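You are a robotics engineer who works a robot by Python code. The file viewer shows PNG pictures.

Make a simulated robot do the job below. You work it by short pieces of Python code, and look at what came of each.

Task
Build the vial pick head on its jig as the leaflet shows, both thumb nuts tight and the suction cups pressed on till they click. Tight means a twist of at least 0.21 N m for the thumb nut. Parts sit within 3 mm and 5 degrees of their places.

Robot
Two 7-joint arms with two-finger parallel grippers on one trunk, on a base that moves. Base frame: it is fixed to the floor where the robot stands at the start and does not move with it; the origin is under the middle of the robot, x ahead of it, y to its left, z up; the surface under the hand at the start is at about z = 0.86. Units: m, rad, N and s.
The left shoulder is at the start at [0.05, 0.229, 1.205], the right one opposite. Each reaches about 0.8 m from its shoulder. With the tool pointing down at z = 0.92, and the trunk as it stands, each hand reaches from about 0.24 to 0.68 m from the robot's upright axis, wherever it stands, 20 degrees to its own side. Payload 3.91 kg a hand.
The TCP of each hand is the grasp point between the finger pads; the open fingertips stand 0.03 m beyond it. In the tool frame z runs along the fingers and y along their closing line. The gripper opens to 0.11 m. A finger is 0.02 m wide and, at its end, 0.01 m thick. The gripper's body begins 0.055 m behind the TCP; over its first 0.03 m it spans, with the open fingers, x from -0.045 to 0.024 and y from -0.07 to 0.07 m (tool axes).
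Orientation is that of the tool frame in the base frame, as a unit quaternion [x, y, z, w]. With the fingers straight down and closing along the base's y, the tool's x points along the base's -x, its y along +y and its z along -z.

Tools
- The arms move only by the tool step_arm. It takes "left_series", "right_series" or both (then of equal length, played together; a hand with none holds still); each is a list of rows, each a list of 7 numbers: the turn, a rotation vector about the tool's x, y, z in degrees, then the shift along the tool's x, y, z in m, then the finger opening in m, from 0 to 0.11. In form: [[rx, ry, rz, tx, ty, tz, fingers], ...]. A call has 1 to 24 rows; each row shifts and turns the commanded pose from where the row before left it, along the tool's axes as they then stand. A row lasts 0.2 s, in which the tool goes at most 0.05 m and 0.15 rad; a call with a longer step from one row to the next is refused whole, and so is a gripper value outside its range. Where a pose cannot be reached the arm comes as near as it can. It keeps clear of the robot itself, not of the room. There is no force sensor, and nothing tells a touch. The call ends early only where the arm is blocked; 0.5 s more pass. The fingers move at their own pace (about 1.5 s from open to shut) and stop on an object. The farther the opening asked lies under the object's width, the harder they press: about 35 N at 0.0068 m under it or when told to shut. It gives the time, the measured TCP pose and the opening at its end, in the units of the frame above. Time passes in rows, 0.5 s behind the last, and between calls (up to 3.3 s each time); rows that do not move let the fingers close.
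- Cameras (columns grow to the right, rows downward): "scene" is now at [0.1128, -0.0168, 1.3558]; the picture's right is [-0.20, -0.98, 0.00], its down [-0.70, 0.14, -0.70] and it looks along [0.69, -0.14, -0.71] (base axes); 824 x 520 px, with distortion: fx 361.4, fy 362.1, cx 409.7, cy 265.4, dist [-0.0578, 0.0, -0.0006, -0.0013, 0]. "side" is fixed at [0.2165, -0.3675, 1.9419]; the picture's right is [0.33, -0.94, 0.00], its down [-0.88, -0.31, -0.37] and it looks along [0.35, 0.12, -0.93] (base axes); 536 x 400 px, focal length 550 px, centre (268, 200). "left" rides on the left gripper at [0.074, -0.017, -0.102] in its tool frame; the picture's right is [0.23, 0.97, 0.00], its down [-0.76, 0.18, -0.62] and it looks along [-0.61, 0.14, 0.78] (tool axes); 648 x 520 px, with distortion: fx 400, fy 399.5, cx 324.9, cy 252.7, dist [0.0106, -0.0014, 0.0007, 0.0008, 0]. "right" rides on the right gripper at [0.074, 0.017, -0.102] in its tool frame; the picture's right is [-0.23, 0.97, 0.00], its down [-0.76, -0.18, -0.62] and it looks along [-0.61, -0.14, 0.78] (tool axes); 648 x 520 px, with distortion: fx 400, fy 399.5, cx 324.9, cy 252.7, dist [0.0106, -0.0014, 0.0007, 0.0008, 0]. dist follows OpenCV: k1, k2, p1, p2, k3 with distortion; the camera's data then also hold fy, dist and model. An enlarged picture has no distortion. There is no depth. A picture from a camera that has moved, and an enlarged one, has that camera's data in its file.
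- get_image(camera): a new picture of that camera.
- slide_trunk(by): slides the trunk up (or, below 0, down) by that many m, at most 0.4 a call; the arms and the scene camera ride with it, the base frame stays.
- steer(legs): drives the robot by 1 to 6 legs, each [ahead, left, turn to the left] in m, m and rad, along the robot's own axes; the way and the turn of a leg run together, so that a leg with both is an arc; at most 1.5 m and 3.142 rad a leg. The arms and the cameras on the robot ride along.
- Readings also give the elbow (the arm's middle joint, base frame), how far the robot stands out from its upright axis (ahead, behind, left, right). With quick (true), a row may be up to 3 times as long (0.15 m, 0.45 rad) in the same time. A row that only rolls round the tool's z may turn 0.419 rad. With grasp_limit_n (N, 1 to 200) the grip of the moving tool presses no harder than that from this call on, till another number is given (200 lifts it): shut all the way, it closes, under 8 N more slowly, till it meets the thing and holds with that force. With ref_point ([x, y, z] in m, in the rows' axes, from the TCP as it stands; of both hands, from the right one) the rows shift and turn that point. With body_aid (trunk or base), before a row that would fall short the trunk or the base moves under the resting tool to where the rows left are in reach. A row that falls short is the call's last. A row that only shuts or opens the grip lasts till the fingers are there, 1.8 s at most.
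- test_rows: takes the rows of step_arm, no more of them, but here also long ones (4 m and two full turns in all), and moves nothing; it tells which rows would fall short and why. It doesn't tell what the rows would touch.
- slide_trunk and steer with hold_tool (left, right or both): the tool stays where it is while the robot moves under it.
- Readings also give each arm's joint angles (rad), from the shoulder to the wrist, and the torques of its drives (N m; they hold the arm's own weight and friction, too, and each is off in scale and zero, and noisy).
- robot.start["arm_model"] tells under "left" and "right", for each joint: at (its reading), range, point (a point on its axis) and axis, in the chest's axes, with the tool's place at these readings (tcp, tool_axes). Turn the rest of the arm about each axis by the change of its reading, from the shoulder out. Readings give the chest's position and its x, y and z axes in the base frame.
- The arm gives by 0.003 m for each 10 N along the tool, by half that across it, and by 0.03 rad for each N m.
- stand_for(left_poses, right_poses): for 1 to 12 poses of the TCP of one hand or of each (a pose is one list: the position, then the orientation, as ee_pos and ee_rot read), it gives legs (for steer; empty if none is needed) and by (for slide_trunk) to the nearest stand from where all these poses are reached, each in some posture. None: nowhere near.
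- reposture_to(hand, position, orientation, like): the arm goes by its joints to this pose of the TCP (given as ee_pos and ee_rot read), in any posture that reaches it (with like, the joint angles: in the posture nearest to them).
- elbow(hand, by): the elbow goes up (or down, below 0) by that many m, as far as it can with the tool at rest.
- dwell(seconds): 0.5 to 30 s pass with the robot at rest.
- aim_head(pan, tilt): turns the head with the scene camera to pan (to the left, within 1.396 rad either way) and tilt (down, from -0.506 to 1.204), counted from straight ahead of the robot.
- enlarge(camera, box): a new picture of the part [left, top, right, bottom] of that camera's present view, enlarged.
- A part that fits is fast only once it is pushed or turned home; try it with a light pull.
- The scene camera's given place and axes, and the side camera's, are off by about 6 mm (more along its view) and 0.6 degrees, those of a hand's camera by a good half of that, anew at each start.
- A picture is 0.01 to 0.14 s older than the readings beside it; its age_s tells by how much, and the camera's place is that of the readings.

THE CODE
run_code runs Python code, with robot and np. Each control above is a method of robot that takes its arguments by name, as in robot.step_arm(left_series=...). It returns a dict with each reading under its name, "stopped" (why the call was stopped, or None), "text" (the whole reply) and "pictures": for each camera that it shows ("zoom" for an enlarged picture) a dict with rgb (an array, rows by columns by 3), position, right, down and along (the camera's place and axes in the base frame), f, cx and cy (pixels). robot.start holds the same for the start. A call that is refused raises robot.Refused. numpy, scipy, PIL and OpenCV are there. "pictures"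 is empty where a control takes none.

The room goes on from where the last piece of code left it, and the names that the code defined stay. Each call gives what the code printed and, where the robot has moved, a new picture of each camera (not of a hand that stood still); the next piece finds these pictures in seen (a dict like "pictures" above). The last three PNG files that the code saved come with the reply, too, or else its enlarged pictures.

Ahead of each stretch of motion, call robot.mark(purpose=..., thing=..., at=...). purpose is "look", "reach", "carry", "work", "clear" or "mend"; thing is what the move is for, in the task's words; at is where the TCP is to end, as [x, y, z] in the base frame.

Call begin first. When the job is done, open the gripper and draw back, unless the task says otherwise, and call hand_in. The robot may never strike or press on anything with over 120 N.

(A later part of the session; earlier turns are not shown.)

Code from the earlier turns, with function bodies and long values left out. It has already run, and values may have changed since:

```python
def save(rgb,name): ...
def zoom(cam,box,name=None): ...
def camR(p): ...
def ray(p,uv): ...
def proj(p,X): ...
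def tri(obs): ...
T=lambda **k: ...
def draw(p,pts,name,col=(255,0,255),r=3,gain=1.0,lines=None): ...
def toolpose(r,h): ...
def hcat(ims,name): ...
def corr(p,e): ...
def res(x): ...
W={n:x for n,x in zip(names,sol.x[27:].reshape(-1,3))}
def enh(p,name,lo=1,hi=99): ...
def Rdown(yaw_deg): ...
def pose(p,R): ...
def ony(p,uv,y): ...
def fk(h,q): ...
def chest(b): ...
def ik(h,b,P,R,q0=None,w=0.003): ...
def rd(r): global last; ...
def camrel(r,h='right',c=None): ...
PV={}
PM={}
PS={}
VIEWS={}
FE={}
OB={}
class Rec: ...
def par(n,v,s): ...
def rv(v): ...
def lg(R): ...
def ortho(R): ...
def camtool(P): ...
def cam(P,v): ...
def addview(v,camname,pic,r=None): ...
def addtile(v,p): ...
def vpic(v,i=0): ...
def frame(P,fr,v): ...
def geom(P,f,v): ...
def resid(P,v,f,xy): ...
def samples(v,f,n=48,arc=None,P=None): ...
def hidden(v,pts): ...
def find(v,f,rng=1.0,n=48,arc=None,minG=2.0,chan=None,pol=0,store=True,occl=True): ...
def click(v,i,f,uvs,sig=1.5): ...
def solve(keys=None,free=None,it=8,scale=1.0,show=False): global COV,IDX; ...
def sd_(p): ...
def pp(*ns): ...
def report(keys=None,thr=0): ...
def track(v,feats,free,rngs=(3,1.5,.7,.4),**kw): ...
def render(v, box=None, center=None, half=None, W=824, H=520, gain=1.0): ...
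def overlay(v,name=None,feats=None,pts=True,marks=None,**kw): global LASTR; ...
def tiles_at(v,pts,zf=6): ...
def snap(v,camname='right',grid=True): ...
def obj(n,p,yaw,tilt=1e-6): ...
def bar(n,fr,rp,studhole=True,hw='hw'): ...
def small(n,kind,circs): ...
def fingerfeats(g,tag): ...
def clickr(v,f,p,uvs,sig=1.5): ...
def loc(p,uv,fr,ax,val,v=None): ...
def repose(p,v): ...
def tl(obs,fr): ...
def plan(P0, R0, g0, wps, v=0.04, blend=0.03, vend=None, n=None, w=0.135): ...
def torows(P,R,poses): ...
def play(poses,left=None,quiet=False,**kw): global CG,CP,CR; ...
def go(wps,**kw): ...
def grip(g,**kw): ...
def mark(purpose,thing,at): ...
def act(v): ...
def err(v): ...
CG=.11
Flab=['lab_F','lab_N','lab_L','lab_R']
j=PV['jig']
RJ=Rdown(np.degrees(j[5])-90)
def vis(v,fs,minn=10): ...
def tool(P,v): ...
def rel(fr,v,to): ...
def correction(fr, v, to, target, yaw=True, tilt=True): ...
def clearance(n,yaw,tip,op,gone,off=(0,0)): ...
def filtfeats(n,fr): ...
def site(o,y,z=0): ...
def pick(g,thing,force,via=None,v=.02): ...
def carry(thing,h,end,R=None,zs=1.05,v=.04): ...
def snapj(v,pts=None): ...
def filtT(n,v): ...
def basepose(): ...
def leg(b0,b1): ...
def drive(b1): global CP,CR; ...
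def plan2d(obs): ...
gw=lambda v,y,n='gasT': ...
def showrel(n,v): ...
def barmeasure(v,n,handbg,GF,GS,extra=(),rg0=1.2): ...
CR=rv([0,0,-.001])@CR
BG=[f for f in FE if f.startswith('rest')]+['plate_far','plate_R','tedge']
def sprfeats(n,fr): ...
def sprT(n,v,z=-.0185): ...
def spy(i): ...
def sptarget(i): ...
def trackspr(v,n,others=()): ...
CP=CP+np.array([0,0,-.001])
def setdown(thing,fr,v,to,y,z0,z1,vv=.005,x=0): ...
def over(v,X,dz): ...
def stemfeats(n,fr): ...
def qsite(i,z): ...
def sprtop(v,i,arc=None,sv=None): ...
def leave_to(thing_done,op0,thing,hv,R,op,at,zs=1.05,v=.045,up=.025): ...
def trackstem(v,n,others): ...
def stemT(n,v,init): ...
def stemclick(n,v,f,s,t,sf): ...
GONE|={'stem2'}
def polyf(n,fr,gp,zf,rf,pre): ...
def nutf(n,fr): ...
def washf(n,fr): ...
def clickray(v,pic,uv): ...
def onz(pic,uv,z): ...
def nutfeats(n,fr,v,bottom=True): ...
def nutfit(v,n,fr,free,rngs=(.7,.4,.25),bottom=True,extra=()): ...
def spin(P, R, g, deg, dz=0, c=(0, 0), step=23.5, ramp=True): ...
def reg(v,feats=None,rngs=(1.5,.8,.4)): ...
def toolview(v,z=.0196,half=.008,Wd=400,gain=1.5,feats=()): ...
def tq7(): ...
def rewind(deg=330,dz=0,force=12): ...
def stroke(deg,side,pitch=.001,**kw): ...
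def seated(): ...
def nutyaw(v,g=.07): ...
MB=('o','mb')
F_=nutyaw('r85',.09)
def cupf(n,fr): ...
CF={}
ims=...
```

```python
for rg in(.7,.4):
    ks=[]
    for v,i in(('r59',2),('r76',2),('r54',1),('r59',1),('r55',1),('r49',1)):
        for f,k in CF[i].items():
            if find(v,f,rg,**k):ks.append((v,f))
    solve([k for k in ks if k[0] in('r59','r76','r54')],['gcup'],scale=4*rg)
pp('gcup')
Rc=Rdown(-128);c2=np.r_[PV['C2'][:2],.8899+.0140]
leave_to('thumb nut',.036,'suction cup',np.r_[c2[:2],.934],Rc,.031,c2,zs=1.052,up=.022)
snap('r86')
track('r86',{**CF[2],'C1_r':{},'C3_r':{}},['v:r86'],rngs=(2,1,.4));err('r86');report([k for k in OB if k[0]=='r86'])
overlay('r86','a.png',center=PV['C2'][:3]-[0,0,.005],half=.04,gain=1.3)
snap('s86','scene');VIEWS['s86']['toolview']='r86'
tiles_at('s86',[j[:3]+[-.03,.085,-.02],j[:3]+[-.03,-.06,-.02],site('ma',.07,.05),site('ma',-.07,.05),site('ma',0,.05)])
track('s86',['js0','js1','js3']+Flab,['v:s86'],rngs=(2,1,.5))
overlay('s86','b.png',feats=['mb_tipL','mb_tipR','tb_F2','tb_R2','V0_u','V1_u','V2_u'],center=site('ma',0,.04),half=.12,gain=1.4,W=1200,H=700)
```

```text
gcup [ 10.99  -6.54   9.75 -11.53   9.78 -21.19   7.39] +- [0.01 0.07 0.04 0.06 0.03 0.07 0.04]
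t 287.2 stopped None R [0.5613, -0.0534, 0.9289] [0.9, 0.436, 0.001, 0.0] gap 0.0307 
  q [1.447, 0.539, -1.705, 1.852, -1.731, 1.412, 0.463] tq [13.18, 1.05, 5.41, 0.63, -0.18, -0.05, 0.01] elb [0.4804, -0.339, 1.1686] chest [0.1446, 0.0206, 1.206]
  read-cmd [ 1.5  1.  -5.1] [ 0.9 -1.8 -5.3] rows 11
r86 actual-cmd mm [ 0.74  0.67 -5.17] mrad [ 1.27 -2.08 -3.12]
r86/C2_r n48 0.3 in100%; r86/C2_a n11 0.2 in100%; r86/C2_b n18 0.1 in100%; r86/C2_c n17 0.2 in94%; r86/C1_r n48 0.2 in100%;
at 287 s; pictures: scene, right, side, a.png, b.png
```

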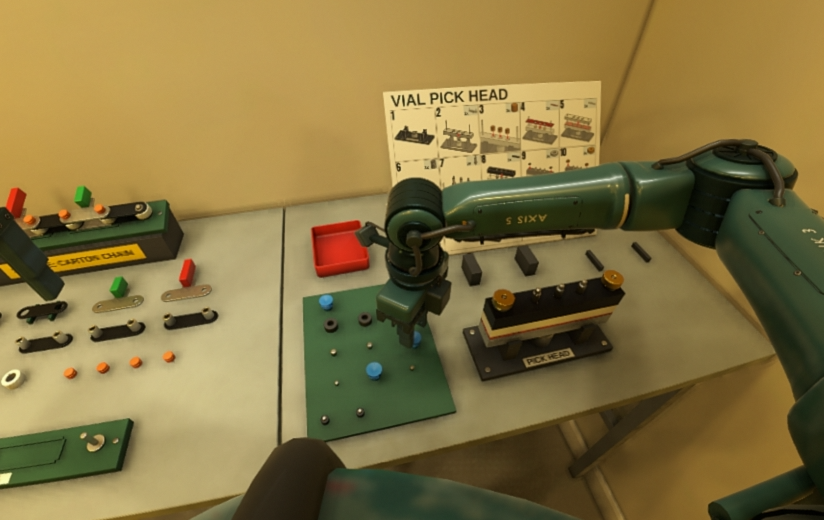

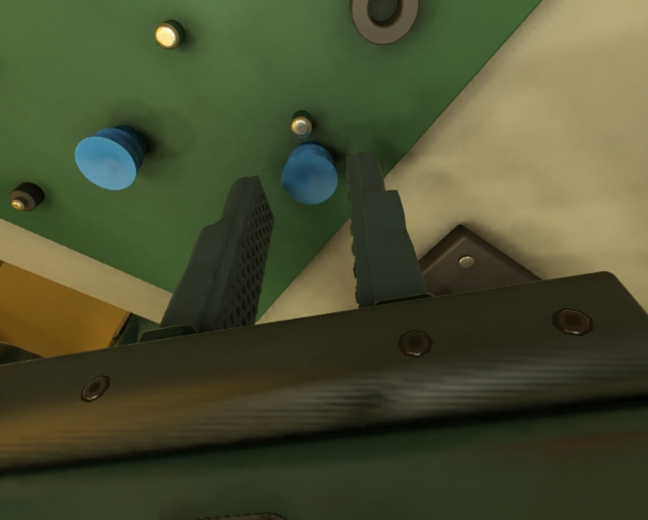

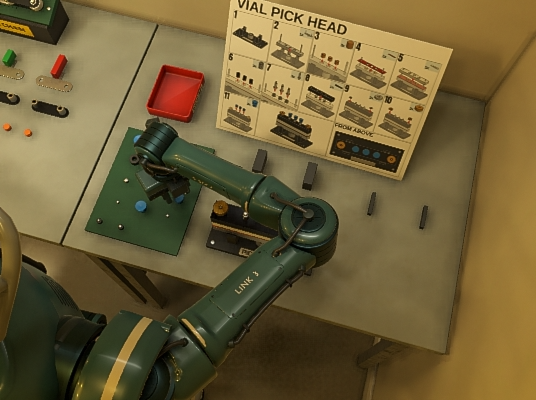

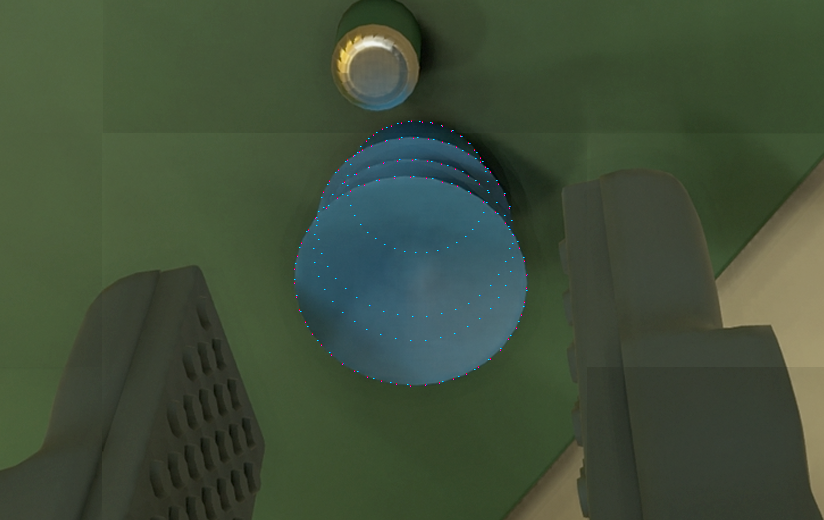

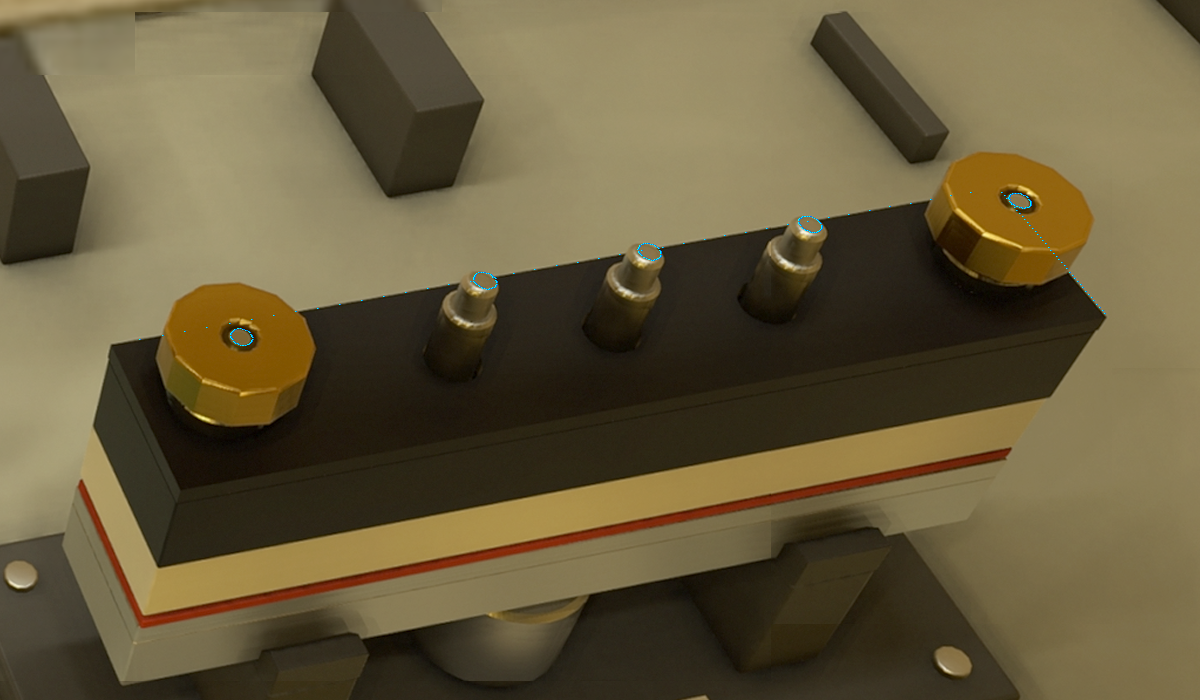

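```python
CP[2]-=.0044
g=over('r86',PV['C2'][:3],.0140);print(g)
pick(g,'suction cup',15,v=.012)
snap('r87')
par('C2T',[0,0,-.014,0,0,0],[.002,.0005,.001,.03,.05,1e-6]);CT2=cupf('C2T',('t','C2T'))
track('r87',['C1_r'],['v:r87'],rngs=(1.5,.7,.4));err('r87')
track('r87',CT2,['C2T'],rngs=(1.5,.7,.3));pp('C2T');report([k for k in OB if k[0]=='r87'])
overlay('r87','a.png',center=PV['C2'][:3]-[0,0,.005],half=.03,gain=1.3)
```

```text
[ 0.5596 -0.0547  0.9045]
t 289.5 stopped None R [0.562, -0.054, 0.9034] [0.9, 0.436, 0.001, 0.0] gap 0.0196 
  q [1.419, 0.531, -1.744, 1.829, -1.768, 1.365, 0.461] tq [13.24, 0.27, 5.32, 0.41, -0.14, 0.0, 0.04] elb [0.4803, -0.3359, 1.1595] chest [0.1443, 0.0207, 1.2038]
  read-cmd [ 2.4  0.7 -1.1] [ 0.9 -1.8 -5.3] rows 1
r87 actual-cmd mm [ 0.71  0.17 -0.83] mrad [ 0.5  -3.01 -4.08]
C2T [  0.92  -0.04 -13.58  23.57  -2.02   0.  ] +- [0.08 0.04 0.15 2.4  1.61 0.  ]
r87/C1_r n48 0.2 in100%; r87/C2T_r n30 0.3 in100%; r87/C2T_a n11 0.3 in100%; r87/C2T_b n14 0.3 in100%; r87/C2T_c n16 0.3 in100%;
at 290 s; pictures: scene, right, side, a.png
```

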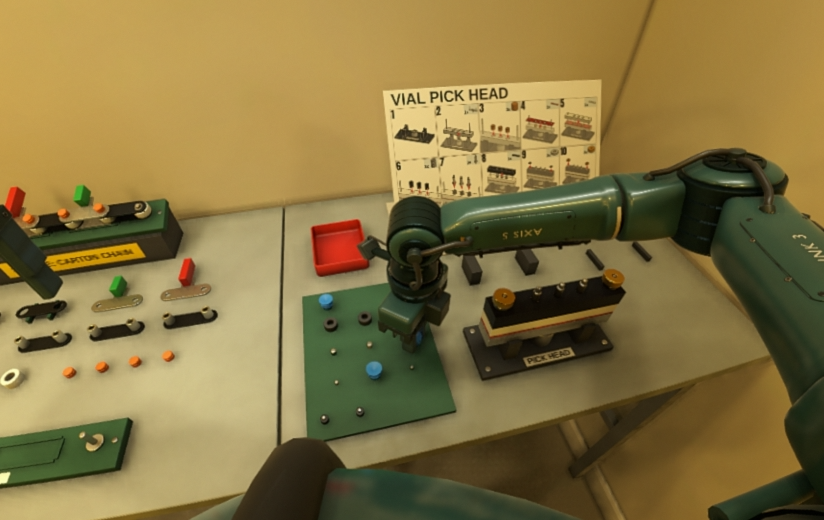

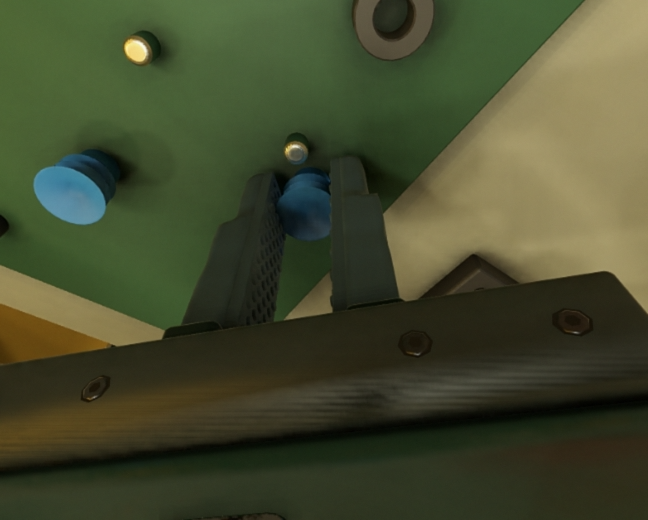

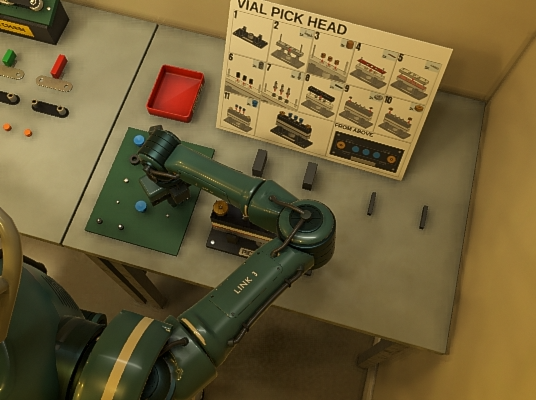

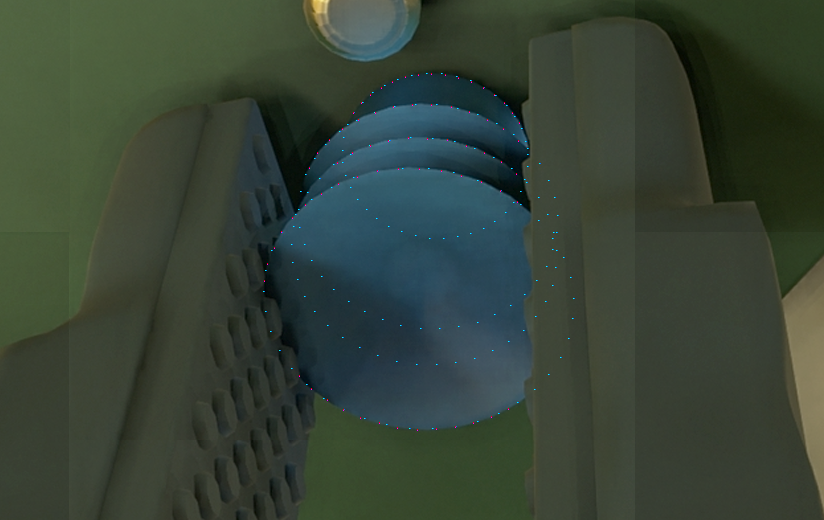

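```python
ST=[frame(PV,('c',MB,'V%d'%i),None)[0] for i in range(3)]
def cupbase(n):
    e=PV[n];return e[:3]+rv([e[3],e[4],0])@np.array([0,0,-.0218])
off=RJ@np.diag([-1.,1,-1])@np.r_[cupbase('C2T')[:2],0]
h=np.r_[ST[0][:2]-off[:2]+[-.0007,.0005],1.056]
carry('suction cup',h,np.r_[h[:2],1.027],zs=1.064,v=.045);GONE.add('cup2')
snapj('88')
track('r88',CT2,['C2T'],rngs=(1,.5,.3));pp('C2T')
track('r88',BG+['js2','tb_N2'],['v:r88'],rngs=(2,1,.5));err('r88');report([k for k in OB if k[0]=='r88'])
a=overlay('r88',None,feats=list(CT2)+['V0_u','V1_u','tb_N2'],center=ST[0]+[0,.008,.01],half=.035,gain=1.3,W=600,H=700,pts=False)
b=overlay('s88',None,feats=list(CT2)+['V0_u','V1_u'],center=ST[0]+[0,0,.015],half=.035,gain=1.3,W=600,H=700);hcat([a,b],'a.png')
```

```text
t 292.2 stopped None R [0.5366, -0.2809, 1.0543] [0.685, 0.729, 0.002, 0.0] gap 0.0193 
  q [1.637, 1.262, -1.517, 2.07, -1.497, 1.662, -0.789] tq [8.57, 0.42, 5.05, -0.64, -0.24, -0.11, 0.03] elb [0.3234, -0.4934, 1.2145] chest [0.1452, 0.0199, 1.2065]
  read-cmd [-1.6  0.7 -1.7] [ 2.9 -2.7 -0.6] rows 11
C2T [ -0.74  -0.1  -12.6   31.74 -41.44   0.  ] +- [0.08 0.04 0.14 2.49 1.63 0.  ]
r88 actual-cmd mm [-0.02  0.41 -1.57] mrad [ 0.65 -3.12  1.69]
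r88/C2T_r n31 0.2 in93%; r88/C2T_a n11 0.1 in100%; r88/C2T_b n13 0.4 in100%; r88/C2T_c n15 0.3 in100%; r88/restR_far n48 0.3 in100%; r88/restR_right n48 0.3 in100%; r88/restR_vn n48 0.4 in100%; r88/restR_bl n48 0.1 in100%; r88/plate_far n24 0.3 in100%; r88/plate_R n24 0.3 in100%; r88/tedge n32 0.5 in100%; r88/js2 n48 0.7 in100%; r88/tb_N2 n22 0.2 in100%;
at 292 s; pictures: scene, right, side, a.png
```

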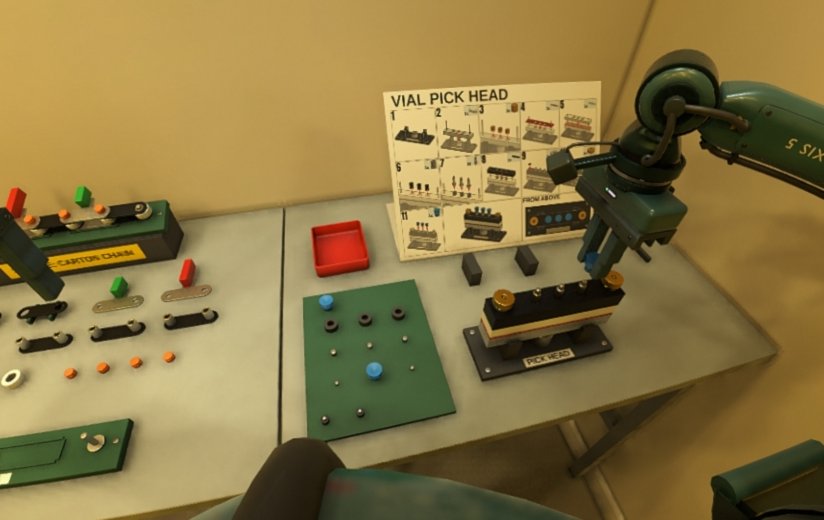

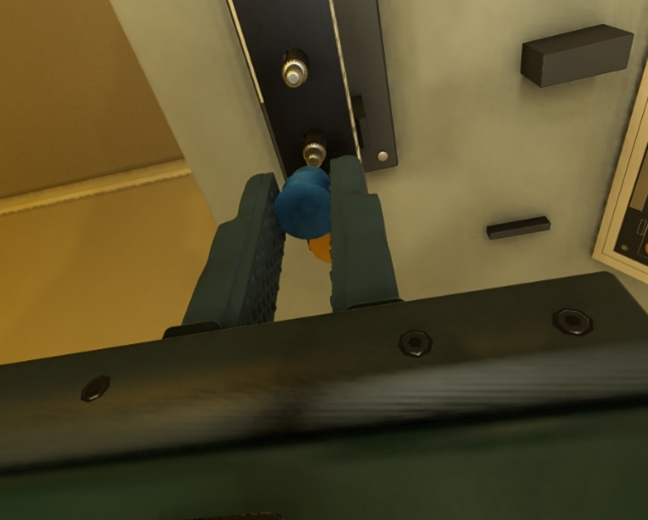

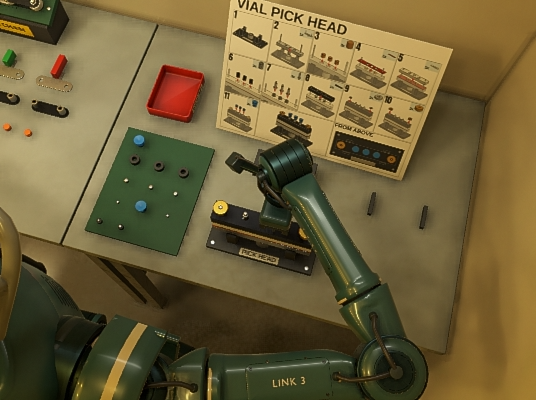

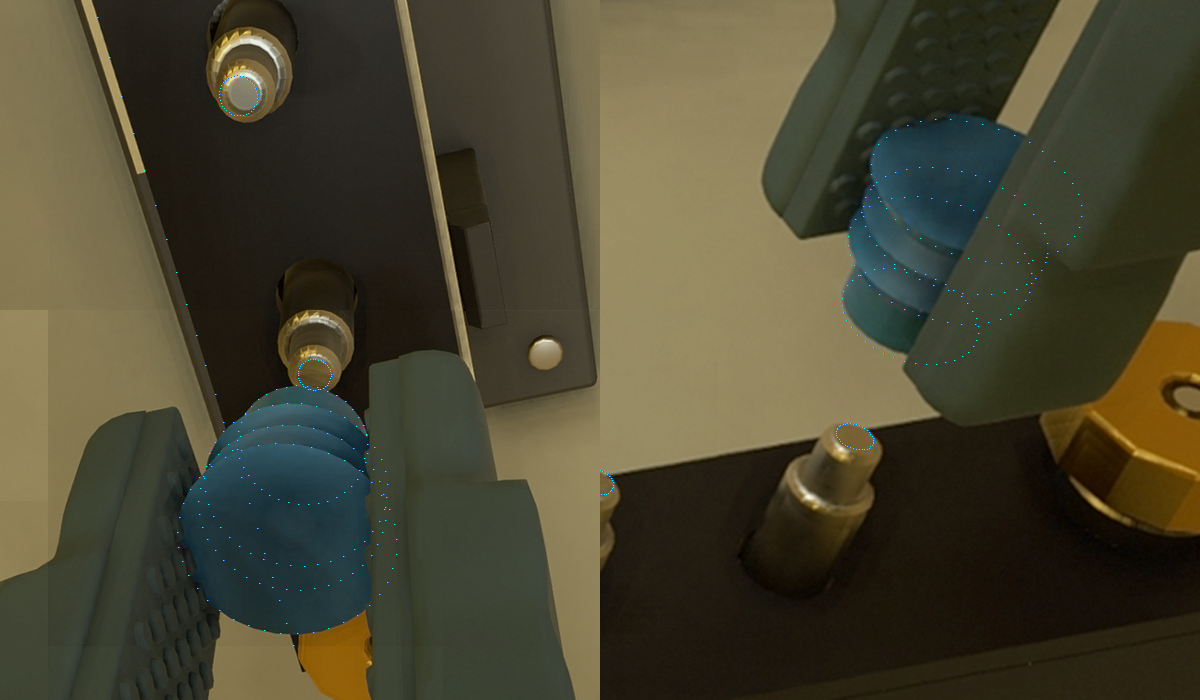

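```python
def cupmeasure(v,n,i,rgs=(.8,.5,.3),stem=True,prior=True):
    rv_,sv='r'+v,'s'+v
    if prior:PM[n]=PV[n].copy()
    for rg in rgs:
        ks=[]
        for f,k in cupf(n,('t',n)).items():
            if find(rv_,f,rg,**k):ks.append((rv_,f))
        for f,arc in((n+'_r',(200,330)),(n+'_b',(260,345)),(n+'_c',(260,345))):
            if find(sv,f,rg*1.3,arc=SARC(arc)):ks.append((sv,f))
        if stem:
            for w in(rv_,sv):
                if find(w,'V%d_u'%i,rg*.7):ks.append((w,'V%d_u'%i))
        ks=list(set(ks+[k for k in OB if k[0] in(rv_,sv) and not k[1].startswith(n) and k[1][0]!='V']))
        solve(ks,[n,'v:'+rv_,'v:'+sv]+(['V%d'%i] if stem else []),scale=4*rg)
    report(ks,1.3);pp(n,'V%d'%i);err(rv_)
    p,w=rel(('t',n),rv_,('c',MB,'V%d'%i));Rr=rv(w);b=p+Rr@np.array([0,0,-.0218]);print('top',np.round(p*1000,2),'base',np.round(b*1000,2),'axis',np.round(Rr[:2,2]*1000,1))
    return p,b
SARC=lambda a:a
PM['V0']=PV['V0'].copy();PS['V0'][:3]=[.0007,.0007,.0004]
cupmeasure('88','C2T',0)
a=overlay('r88',None,center=ST[0]+[0,.003,.01],half=.025,gain=1.3,W=600,H=700)
b=overlay('s88',None,center=ST[0]+[0,0,.018],half=.028,gain=1.3,W=600,H=700);hcat([a,b],'a.png')
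```

```text
C2T [ -0.96  -0.02 -12.17  31.35 -42.93   0.  ] +- [0.06 0.03 0.12 2.33 1.53 0.  ]
V0 [  0.1  -34.43  69.83   0.     0.     0.  ] +- [0.04 0.12 0.14 0.   0.   0.  ]
r88 actual-cmd mm [ 0.04  0.26 -1.49] mrad [ 1.51 -2.82  1.69]
top [-1.28  2.79 43.86] base [-0.53  1.89 22.09] axis [-34.6  41.3]
at 292 s; pictures: a.png
```

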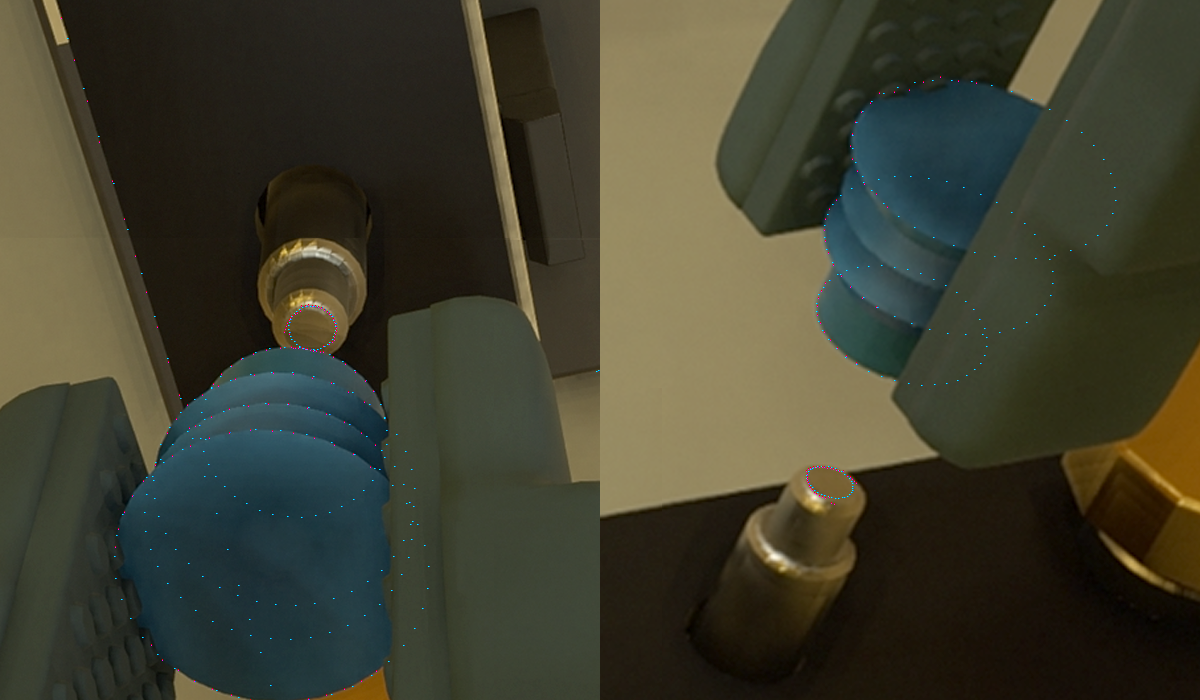

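```python
def VF(i):return ('c',MB,'V%d'%i)
def cupcorr(v,n,i,base_z,tiltk=1.0):
    # command that puts the cup's base centre base_z above the nipple tip, the cup turned upright by the share tiltk
    p,R=frame(PV,('t',n),v);t,Rt=frame(PV,VF(i),v);ax=R[:,2];w=np.cross(ax,[0,0,1.])*tiltk;D=rv(w);pa,Ra=tool(PV,v)
    b=p+R@np.array([0,0,-.0218]);new=t+[0,0,base_z]+D@(pa-b);return CP+(new-pa),D@CR
P1,R1=cupcorr('r88','C2T',0,.0025);P1=P1+np.array([.3,.3,.4])*(tool(PV,'r88')[0]-CP);print(P1-CP,lg(R1@CR.T))
mark('carry','suction cup',P1-[0,0,.009]);go([(P1,R1,CG)],v=.008,grasp_limit_n=26)
snapj('89')
track('r89',BG+['js2','tb_N2'],['v:r89'],rngs=(2,1,.5))
PS['C2T'][:]=[.002,.0005,.001,.03,.05,1e-6]
cupmeasure('89','C2T',0,rgs=(1.2,.6,.3),stem=False)
a=overlay('r89',None,center=ST[0]+[0,.003,.008],half=.025,gain=1.3,W=600,H=600)
b=overlay('s89',None,feats=list(CT2)+['V0_u'],center=ST[0]+[0,0,.005],half=.028,gain=1.3,W=600,H=600);hcat([a,b],'a.png')
```

```text
[ 0.0019 -0.0031 -0.0202] [ 0.0393  0.0368 -0.    ]
t 293.5 stopped None R [0.5394, -0.2845, 1.0356] [0.685, 0.729, 0.003, -0.024] gap 0.0194 
  q [1.59, 1.269, -1.532, 2.037, -1.491, 1.614, -0.827] tq [8.76, 0.75, 5.02, -0.2, -0.11, -0.08, -0.01] elb [0.3225, -0.4949, 1.209] chest [0.145, 0.0197, 1.2065]
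  read-cmd [-0.7  0.2 -0.2] [-2.1 -6.  -0.7] rows 5

C2T [ -0.96  -0.02 -12.16  30.08 -42.8    0.  ] +- [0.06 0.03 0.11 2.43 1.55 0.  ]
V0 [  0.1  -34.43  69.83   0.     0.     0.  ] +- [0 0 0 0 0 0]
r89 actual-cmd mm [-0.63  0.37 -1.39] mrad [-2.33 -5.19 -0.81]
top [-0.61  0.18 23.81] base [-0.59  0.1   2.01] axis [-0.8  3.9]
at 294 s; pictures: scene, right, side, a.png
```

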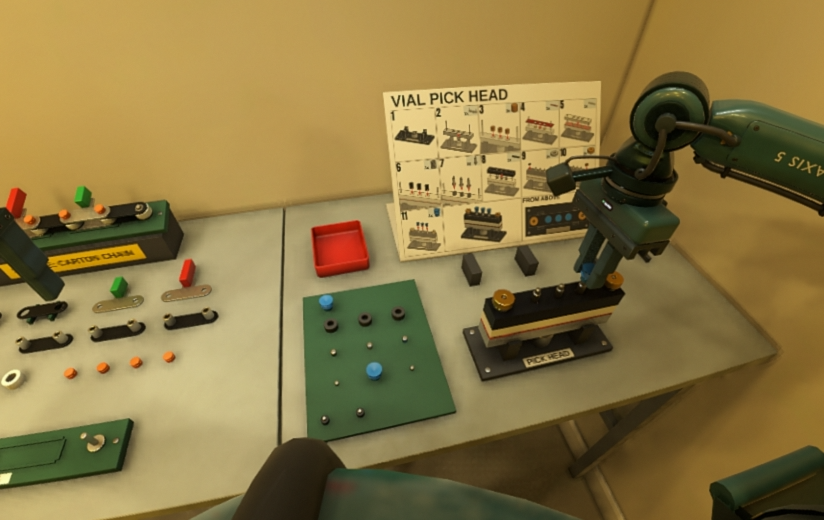

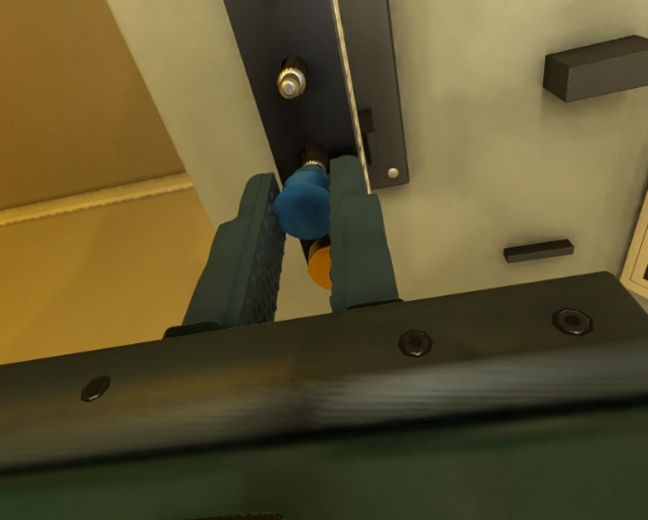

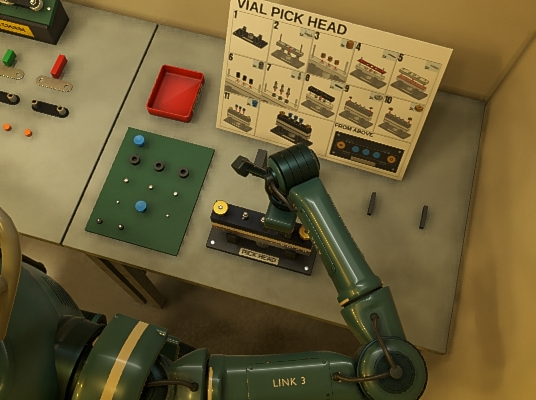

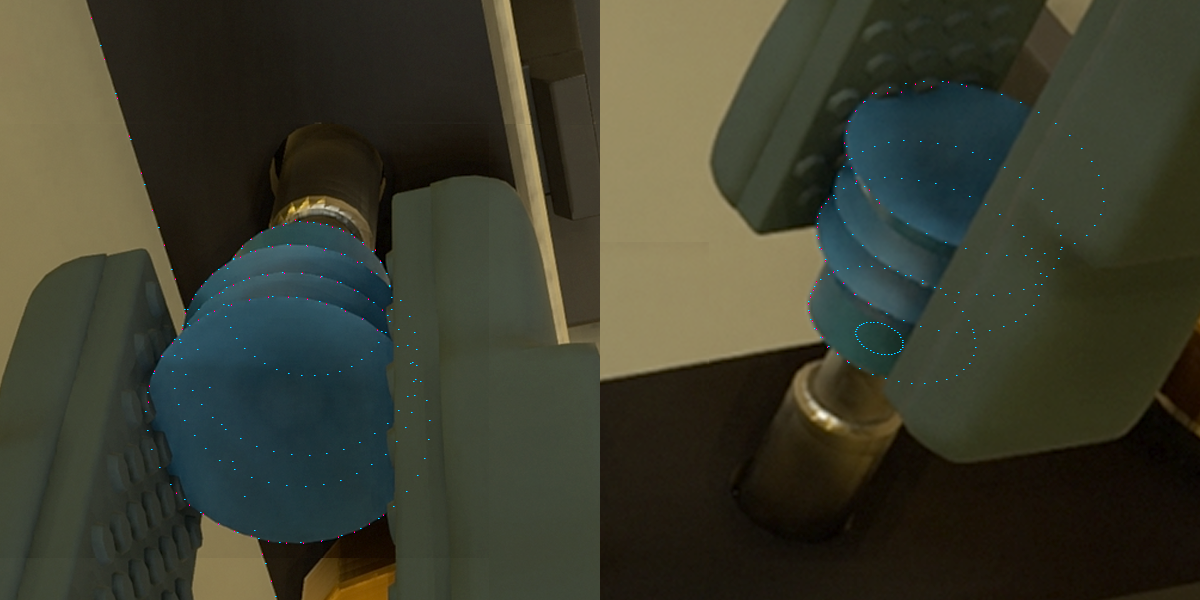

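```python
A=CP+[.0007,-.0001,-.0004];P=A+[0,0,-.0116];mark('work','suction cup',P)
play([(A,CR,CG)]+plan(A,CR,CG,[(P,CR,CG)],v=.003,vend=1.5))
snapj('90')
track('r90',BG+['js2','tb_N2'],['v:r90'],rngs=(2,1,.5))
cupmeasure('90','C2T',0,rgs=(1.2,.6,.3),stem=False)
a=overlay('r90',None,center=ST[0]+[0,.003,.0],half=.025,gain=1.3,W=600,H=600)
b=overlay('s90',None,feats=list(CT2)+['V0_u'],center=ST[0]+[0,0,-.003],half=.028,gain=1.3,W=600,H=600);hcat([a,b],'a.png')
```

```text
t 295.1 stopped None R [0.5398, -0.2843, 1.0253] [0.684, 0.729, 0.003, -0.026] gap 0.0194 
  q [1.567, 1.269, -1.539, 2.032, -1.508, 1.59, -0.834] tq [7.03, 0.66, 4.13, -1.07, -0.4, -0.08, -0.08] elb [0.3208, -0.4931, 1.2069] chest [0.1447, 0.0201, 1.2066]
  read-cmd [-1.   0.5  1.5] [ 0.7 -3.1  0.7] rows 7

C2T [ -0.97  -0.03 -12.14  31.56 -41.12   0.  ] +- [0.06 0.03 0.11 2.32 1.54 0.  ]
V0 [  0.1  -34.43  69.83   0.     0.     0.  ] +- [0 0 0 0 0 0]
r90 actual-cmd mm [-0.43  0.57  1.16] mrad [-0.57 -4.9  -0.71]
top [ 0.27  0.25 14.38] base [ 0.32  0.24 -7.42] axis [-2.1  0.4]
at 295 s; pictures: scene, right, side, a.png
```

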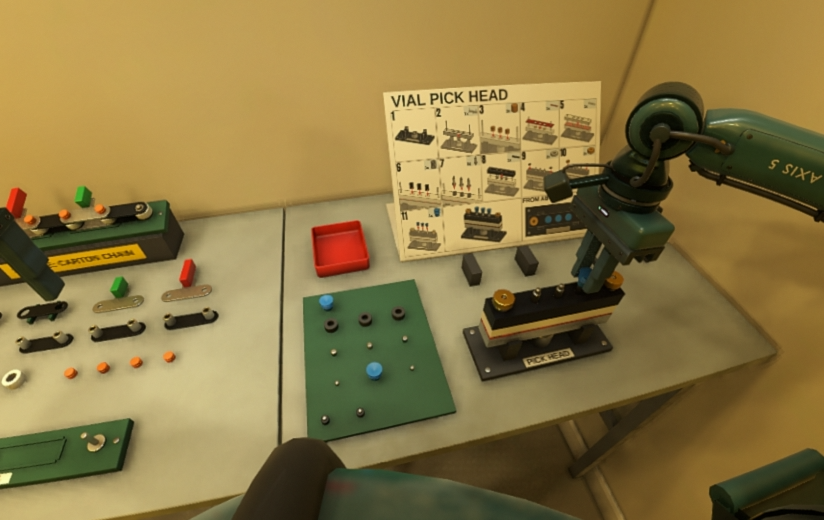

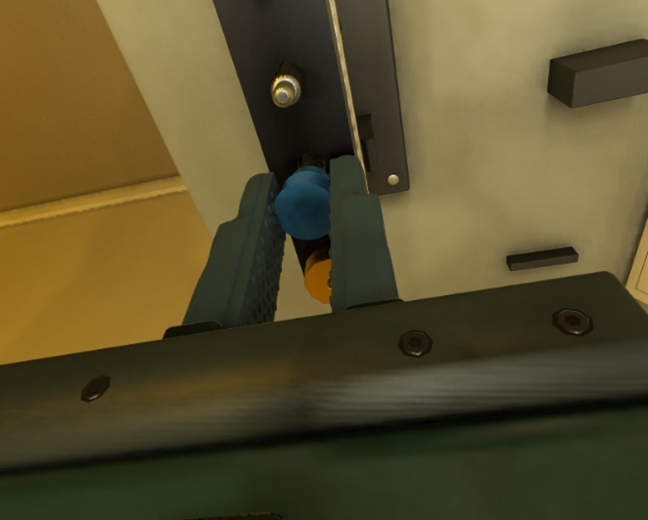

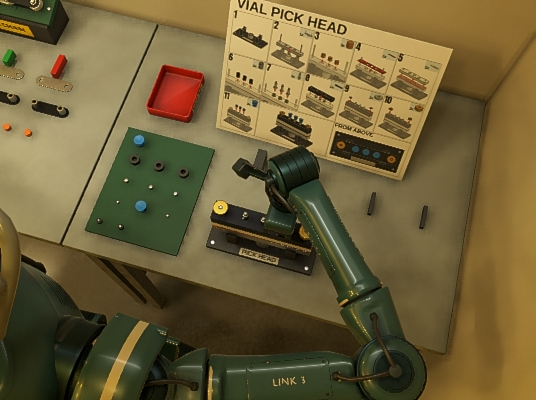

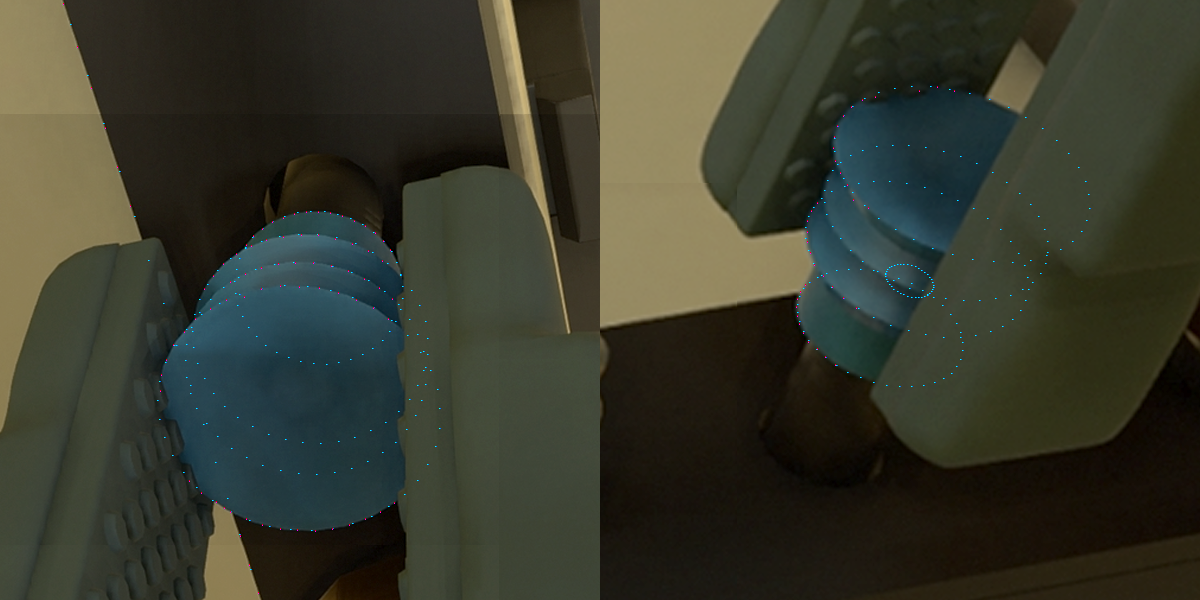

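```python
P=CP+[-.0002,-.0002,-.004];mark('work','suction cup',P)
play([((CP+P)/2,CR,CG),(P,CR,CG)])
snapj('91')
track('r91',BG+['js2','tb_N2'],['v:r91'],rngs=(2,1,.5))
cupmeasure('91','C2T',0,rgs=(1.2,.6,.3),stem=False)
a=overlay('r91',None,center=ST[0]+[0,.003,.0],half=.025,gain=1.3,W=600,H=600)
b=overlay('s91',None,feats=list(CT2)+['V0_u'],center=ST[0]+[0,0,-.003],half=.028,gain=1.3,W=600,H=600);hcat([a,b],'a.png')
```

```text
t 295.6 stopped None R [0.5396, -0.2843, 1.0251] [0.685, 0.728, 0.004, -0.025] gap 0.0194 
  q [1.566, 1.271, -1.539, 2.033, -1.511, 1.587, -0.834] tq [3.93, 0.88, 1.82, -0.56, -0.61, -0.18, -0.04] elb [0.3208, -0.4931, 1.2069] chest [0.1433, 0.0205, 1.2066]
  read-cmd [-1.   0.7  5.3] [ 0.7 -5.8 -2.1] rows 2

C2T [ -0.96  -0.03 -12.16  31.02 -40.98   0.  ] +- [0.06 0.03 0.11 2.34 1.54 0.  ]
V0 [  0.1  -34.43  69.83   0.     0.     0.  ] +- [0 0 0 0 0 0]
r91 actual-cmd mm [-0.49  0.67  4.99] mrad [ 0.03 -8.45 -0.96]
top [ 0.05  0.17 14.19] base [ 0.16  0.17 -7.61] axis [-5.1 -0.1]
at 296 s; pictures: scene, side, a.png
```

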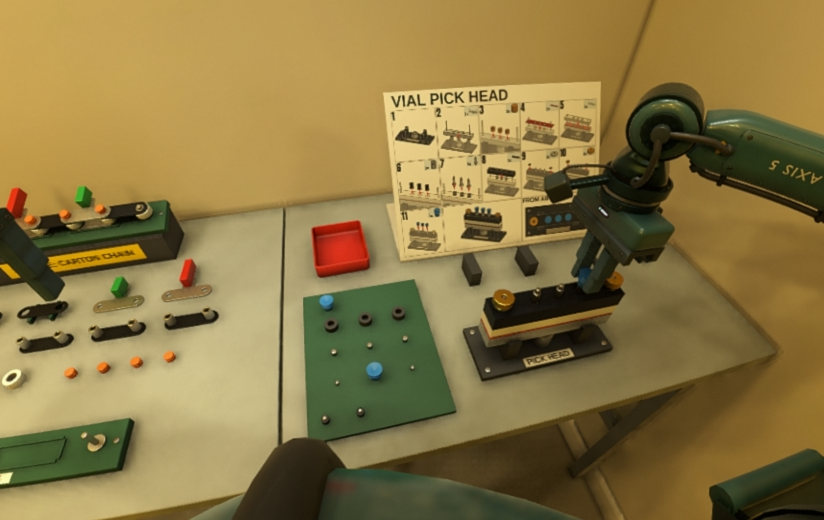

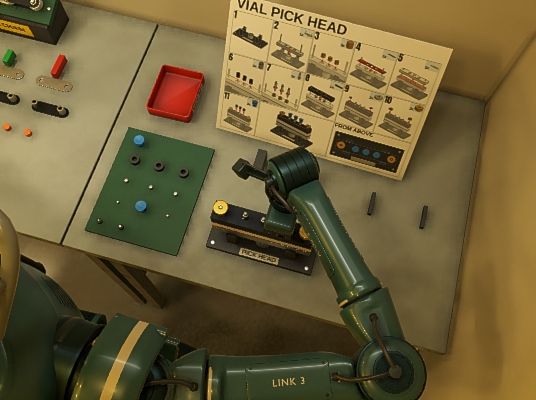

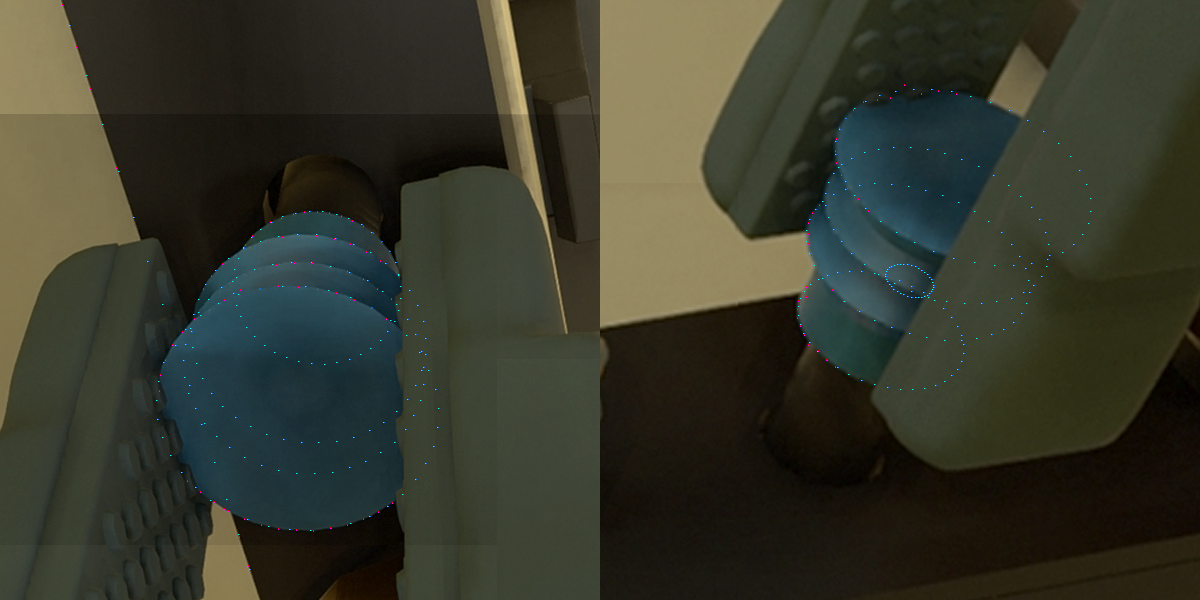

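```python
P=CP+[0,0,.0090];mark('work','suction cup',P)
play([(CP+[0,0,.004],CR,CG),(CP+[0,0,.007],CR,CG),(P,CR,CG)])
snapj('92')
track('r92',BG+['js2','tb_N2'],['v:r92'],rngs=(2,1,.5))
cupmeasure('92','C2T',0,rgs=(1.2,.6,.3),stem=False)
a=overlay('r92',None,center=ST[0]+[0,.003,.0],half=.025,gain=1.3,W=600,H=600)
b=overlay('s92',None,feats=list(CT2)+['V0_u'],center=ST[0]+[0,0,-.003],half=.028,gain=1.3,W=600,H=600);hcat([a,b],'a.png')
```

```text
t 296.8 stopped None R [0.5409, -0.2851, 1.0282] [0.685, 0.728, 0.004, -0.026] gap 0.0194 
  q [1.569, 1.272, -1.532, 2.032, -1.501, 1.597, -0.836] tq [9.79, 0.76, 6.21, -0.83, -0.23, 0.11, -0.09] elb [0.3198, -0.4945, 1.2067] chest [0.1437, 0.0204, 1.2063]
  read-cmd [ 0.3 -0.1 -0.6] [ 2.1 -4.4 -2.1] rows 3

C2T [ -0.98  -0.02 -12.14  27.42 -20.2    0.  ] +- [0.06 0.03 0.11 2.25 1.53 0.  ]
V0 [  0.1  -34.43  69.83   0.     0.     0.  ] +- [0 0 0 0 0 0]
r92 actual-cmd mm [-0.33 -0.4  -1.75] mrad [ 1.58 -2.91 -1.42]
top [ 0.09 -0.87 16.48] base [ 0.   -0.37 -5.31] axis [  4.  -22.7]
at 297 s; pictures: scene, side, a.png
```

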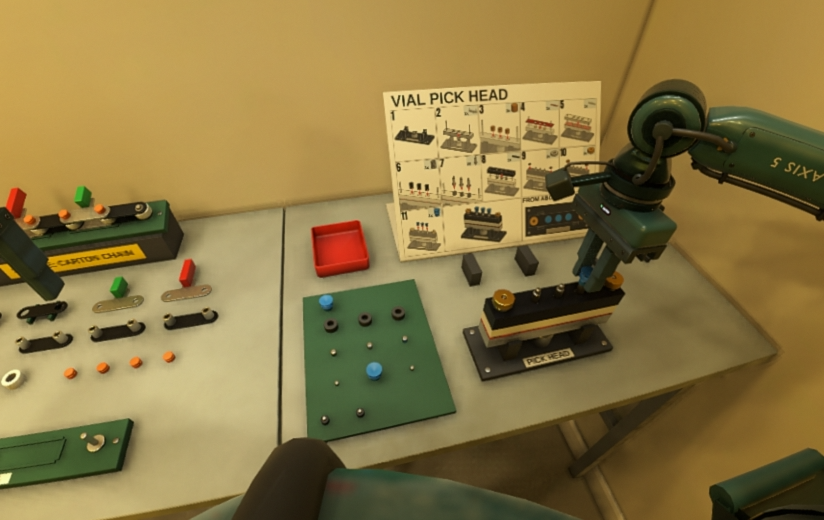

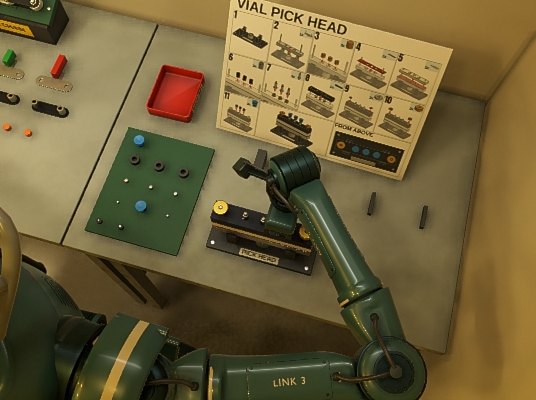

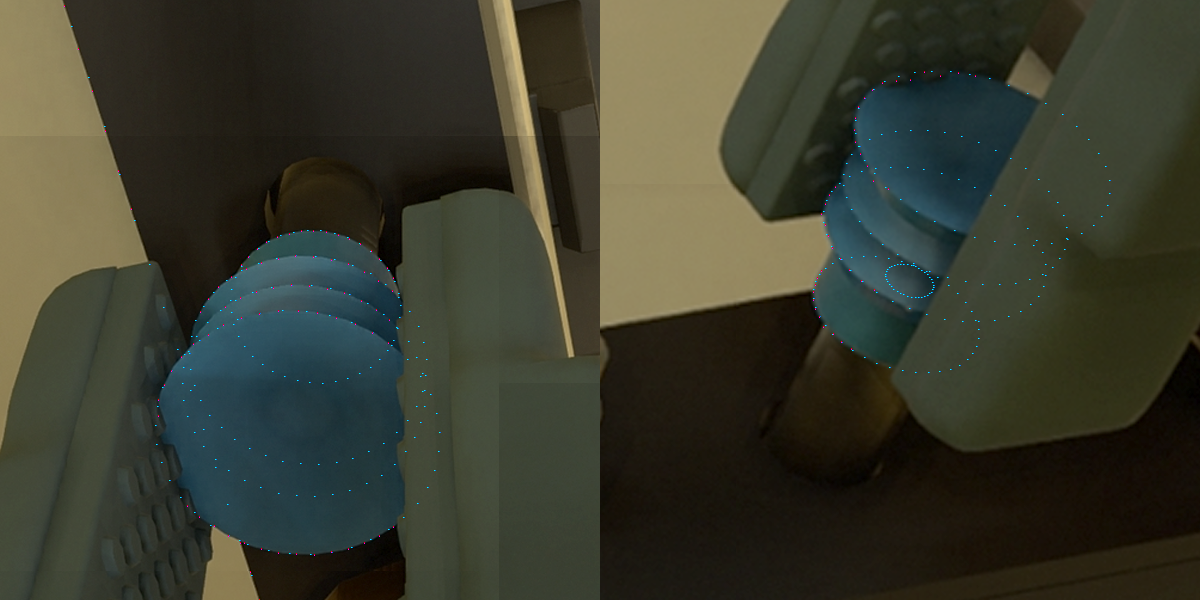

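```python
P=CP+[0,.0003,.0035];mark('work','suction cup',P)
play([((CP+P)/2,CR,CG),(P,CR,CG)])
snapj('93')
track('r93',BG+['js2','tb_N2'],['v:r93'],rngs=(2,1,.5))
cupmeasure('93','C2T',0,rgs=(1.2,.6,.3),stem=False)
a=overlay('r93',None,center=ST[0]+[0,.003,.0],half=.025,gain=1.3,W=600,H=600)
b=overlay('s93',None,feats=list(CT2)+['V0_u'],center=ST[0]+[0,0,-.003],half=.028,gain=1.3,W=600,H=600);hcat([a,b],'a.png')
```

```text
t 297.7 stopped None R [0.5409, -0.2852, 1.0332] [0.685, 0.728, 0.004, -0.026] gap 0.0194 
  q [1.576, 1.271, -1.525, 2.032, -1.494, 1.609, -0.834] tq [8.61, -0.12, 5.01, -0.64, -0.07, -0.07, -0.02] elb [0.3253, -0.4911, 1.2076] chest [0.1438, 0.0203, 1.2064]
  read-cmd [ 0.3 -0.5  0.9] [ 2.1 -4.4 -2.1] rows 2

C2T [ -0.97  -0.02 -12.14  28.17 -18.54   0.  ] +- [0.06 0.03 0.11 2.27 1.68 0.  ]
V0 [  0.1  -34.43  69.83   0.     0.     0.  ] +- [0 0 0 0 0 0]
r93 actual-cmd mm [-0.31 -0.52 -0.31] mrad [ 1.09 -3.91 -1.43]
top [ 0.14 -0.71 21.41] base [ 0.09 -0.19 -0.38] axis [  2.3 -23.8]
at 298 s; pictures: scene, right, side, a.png
```

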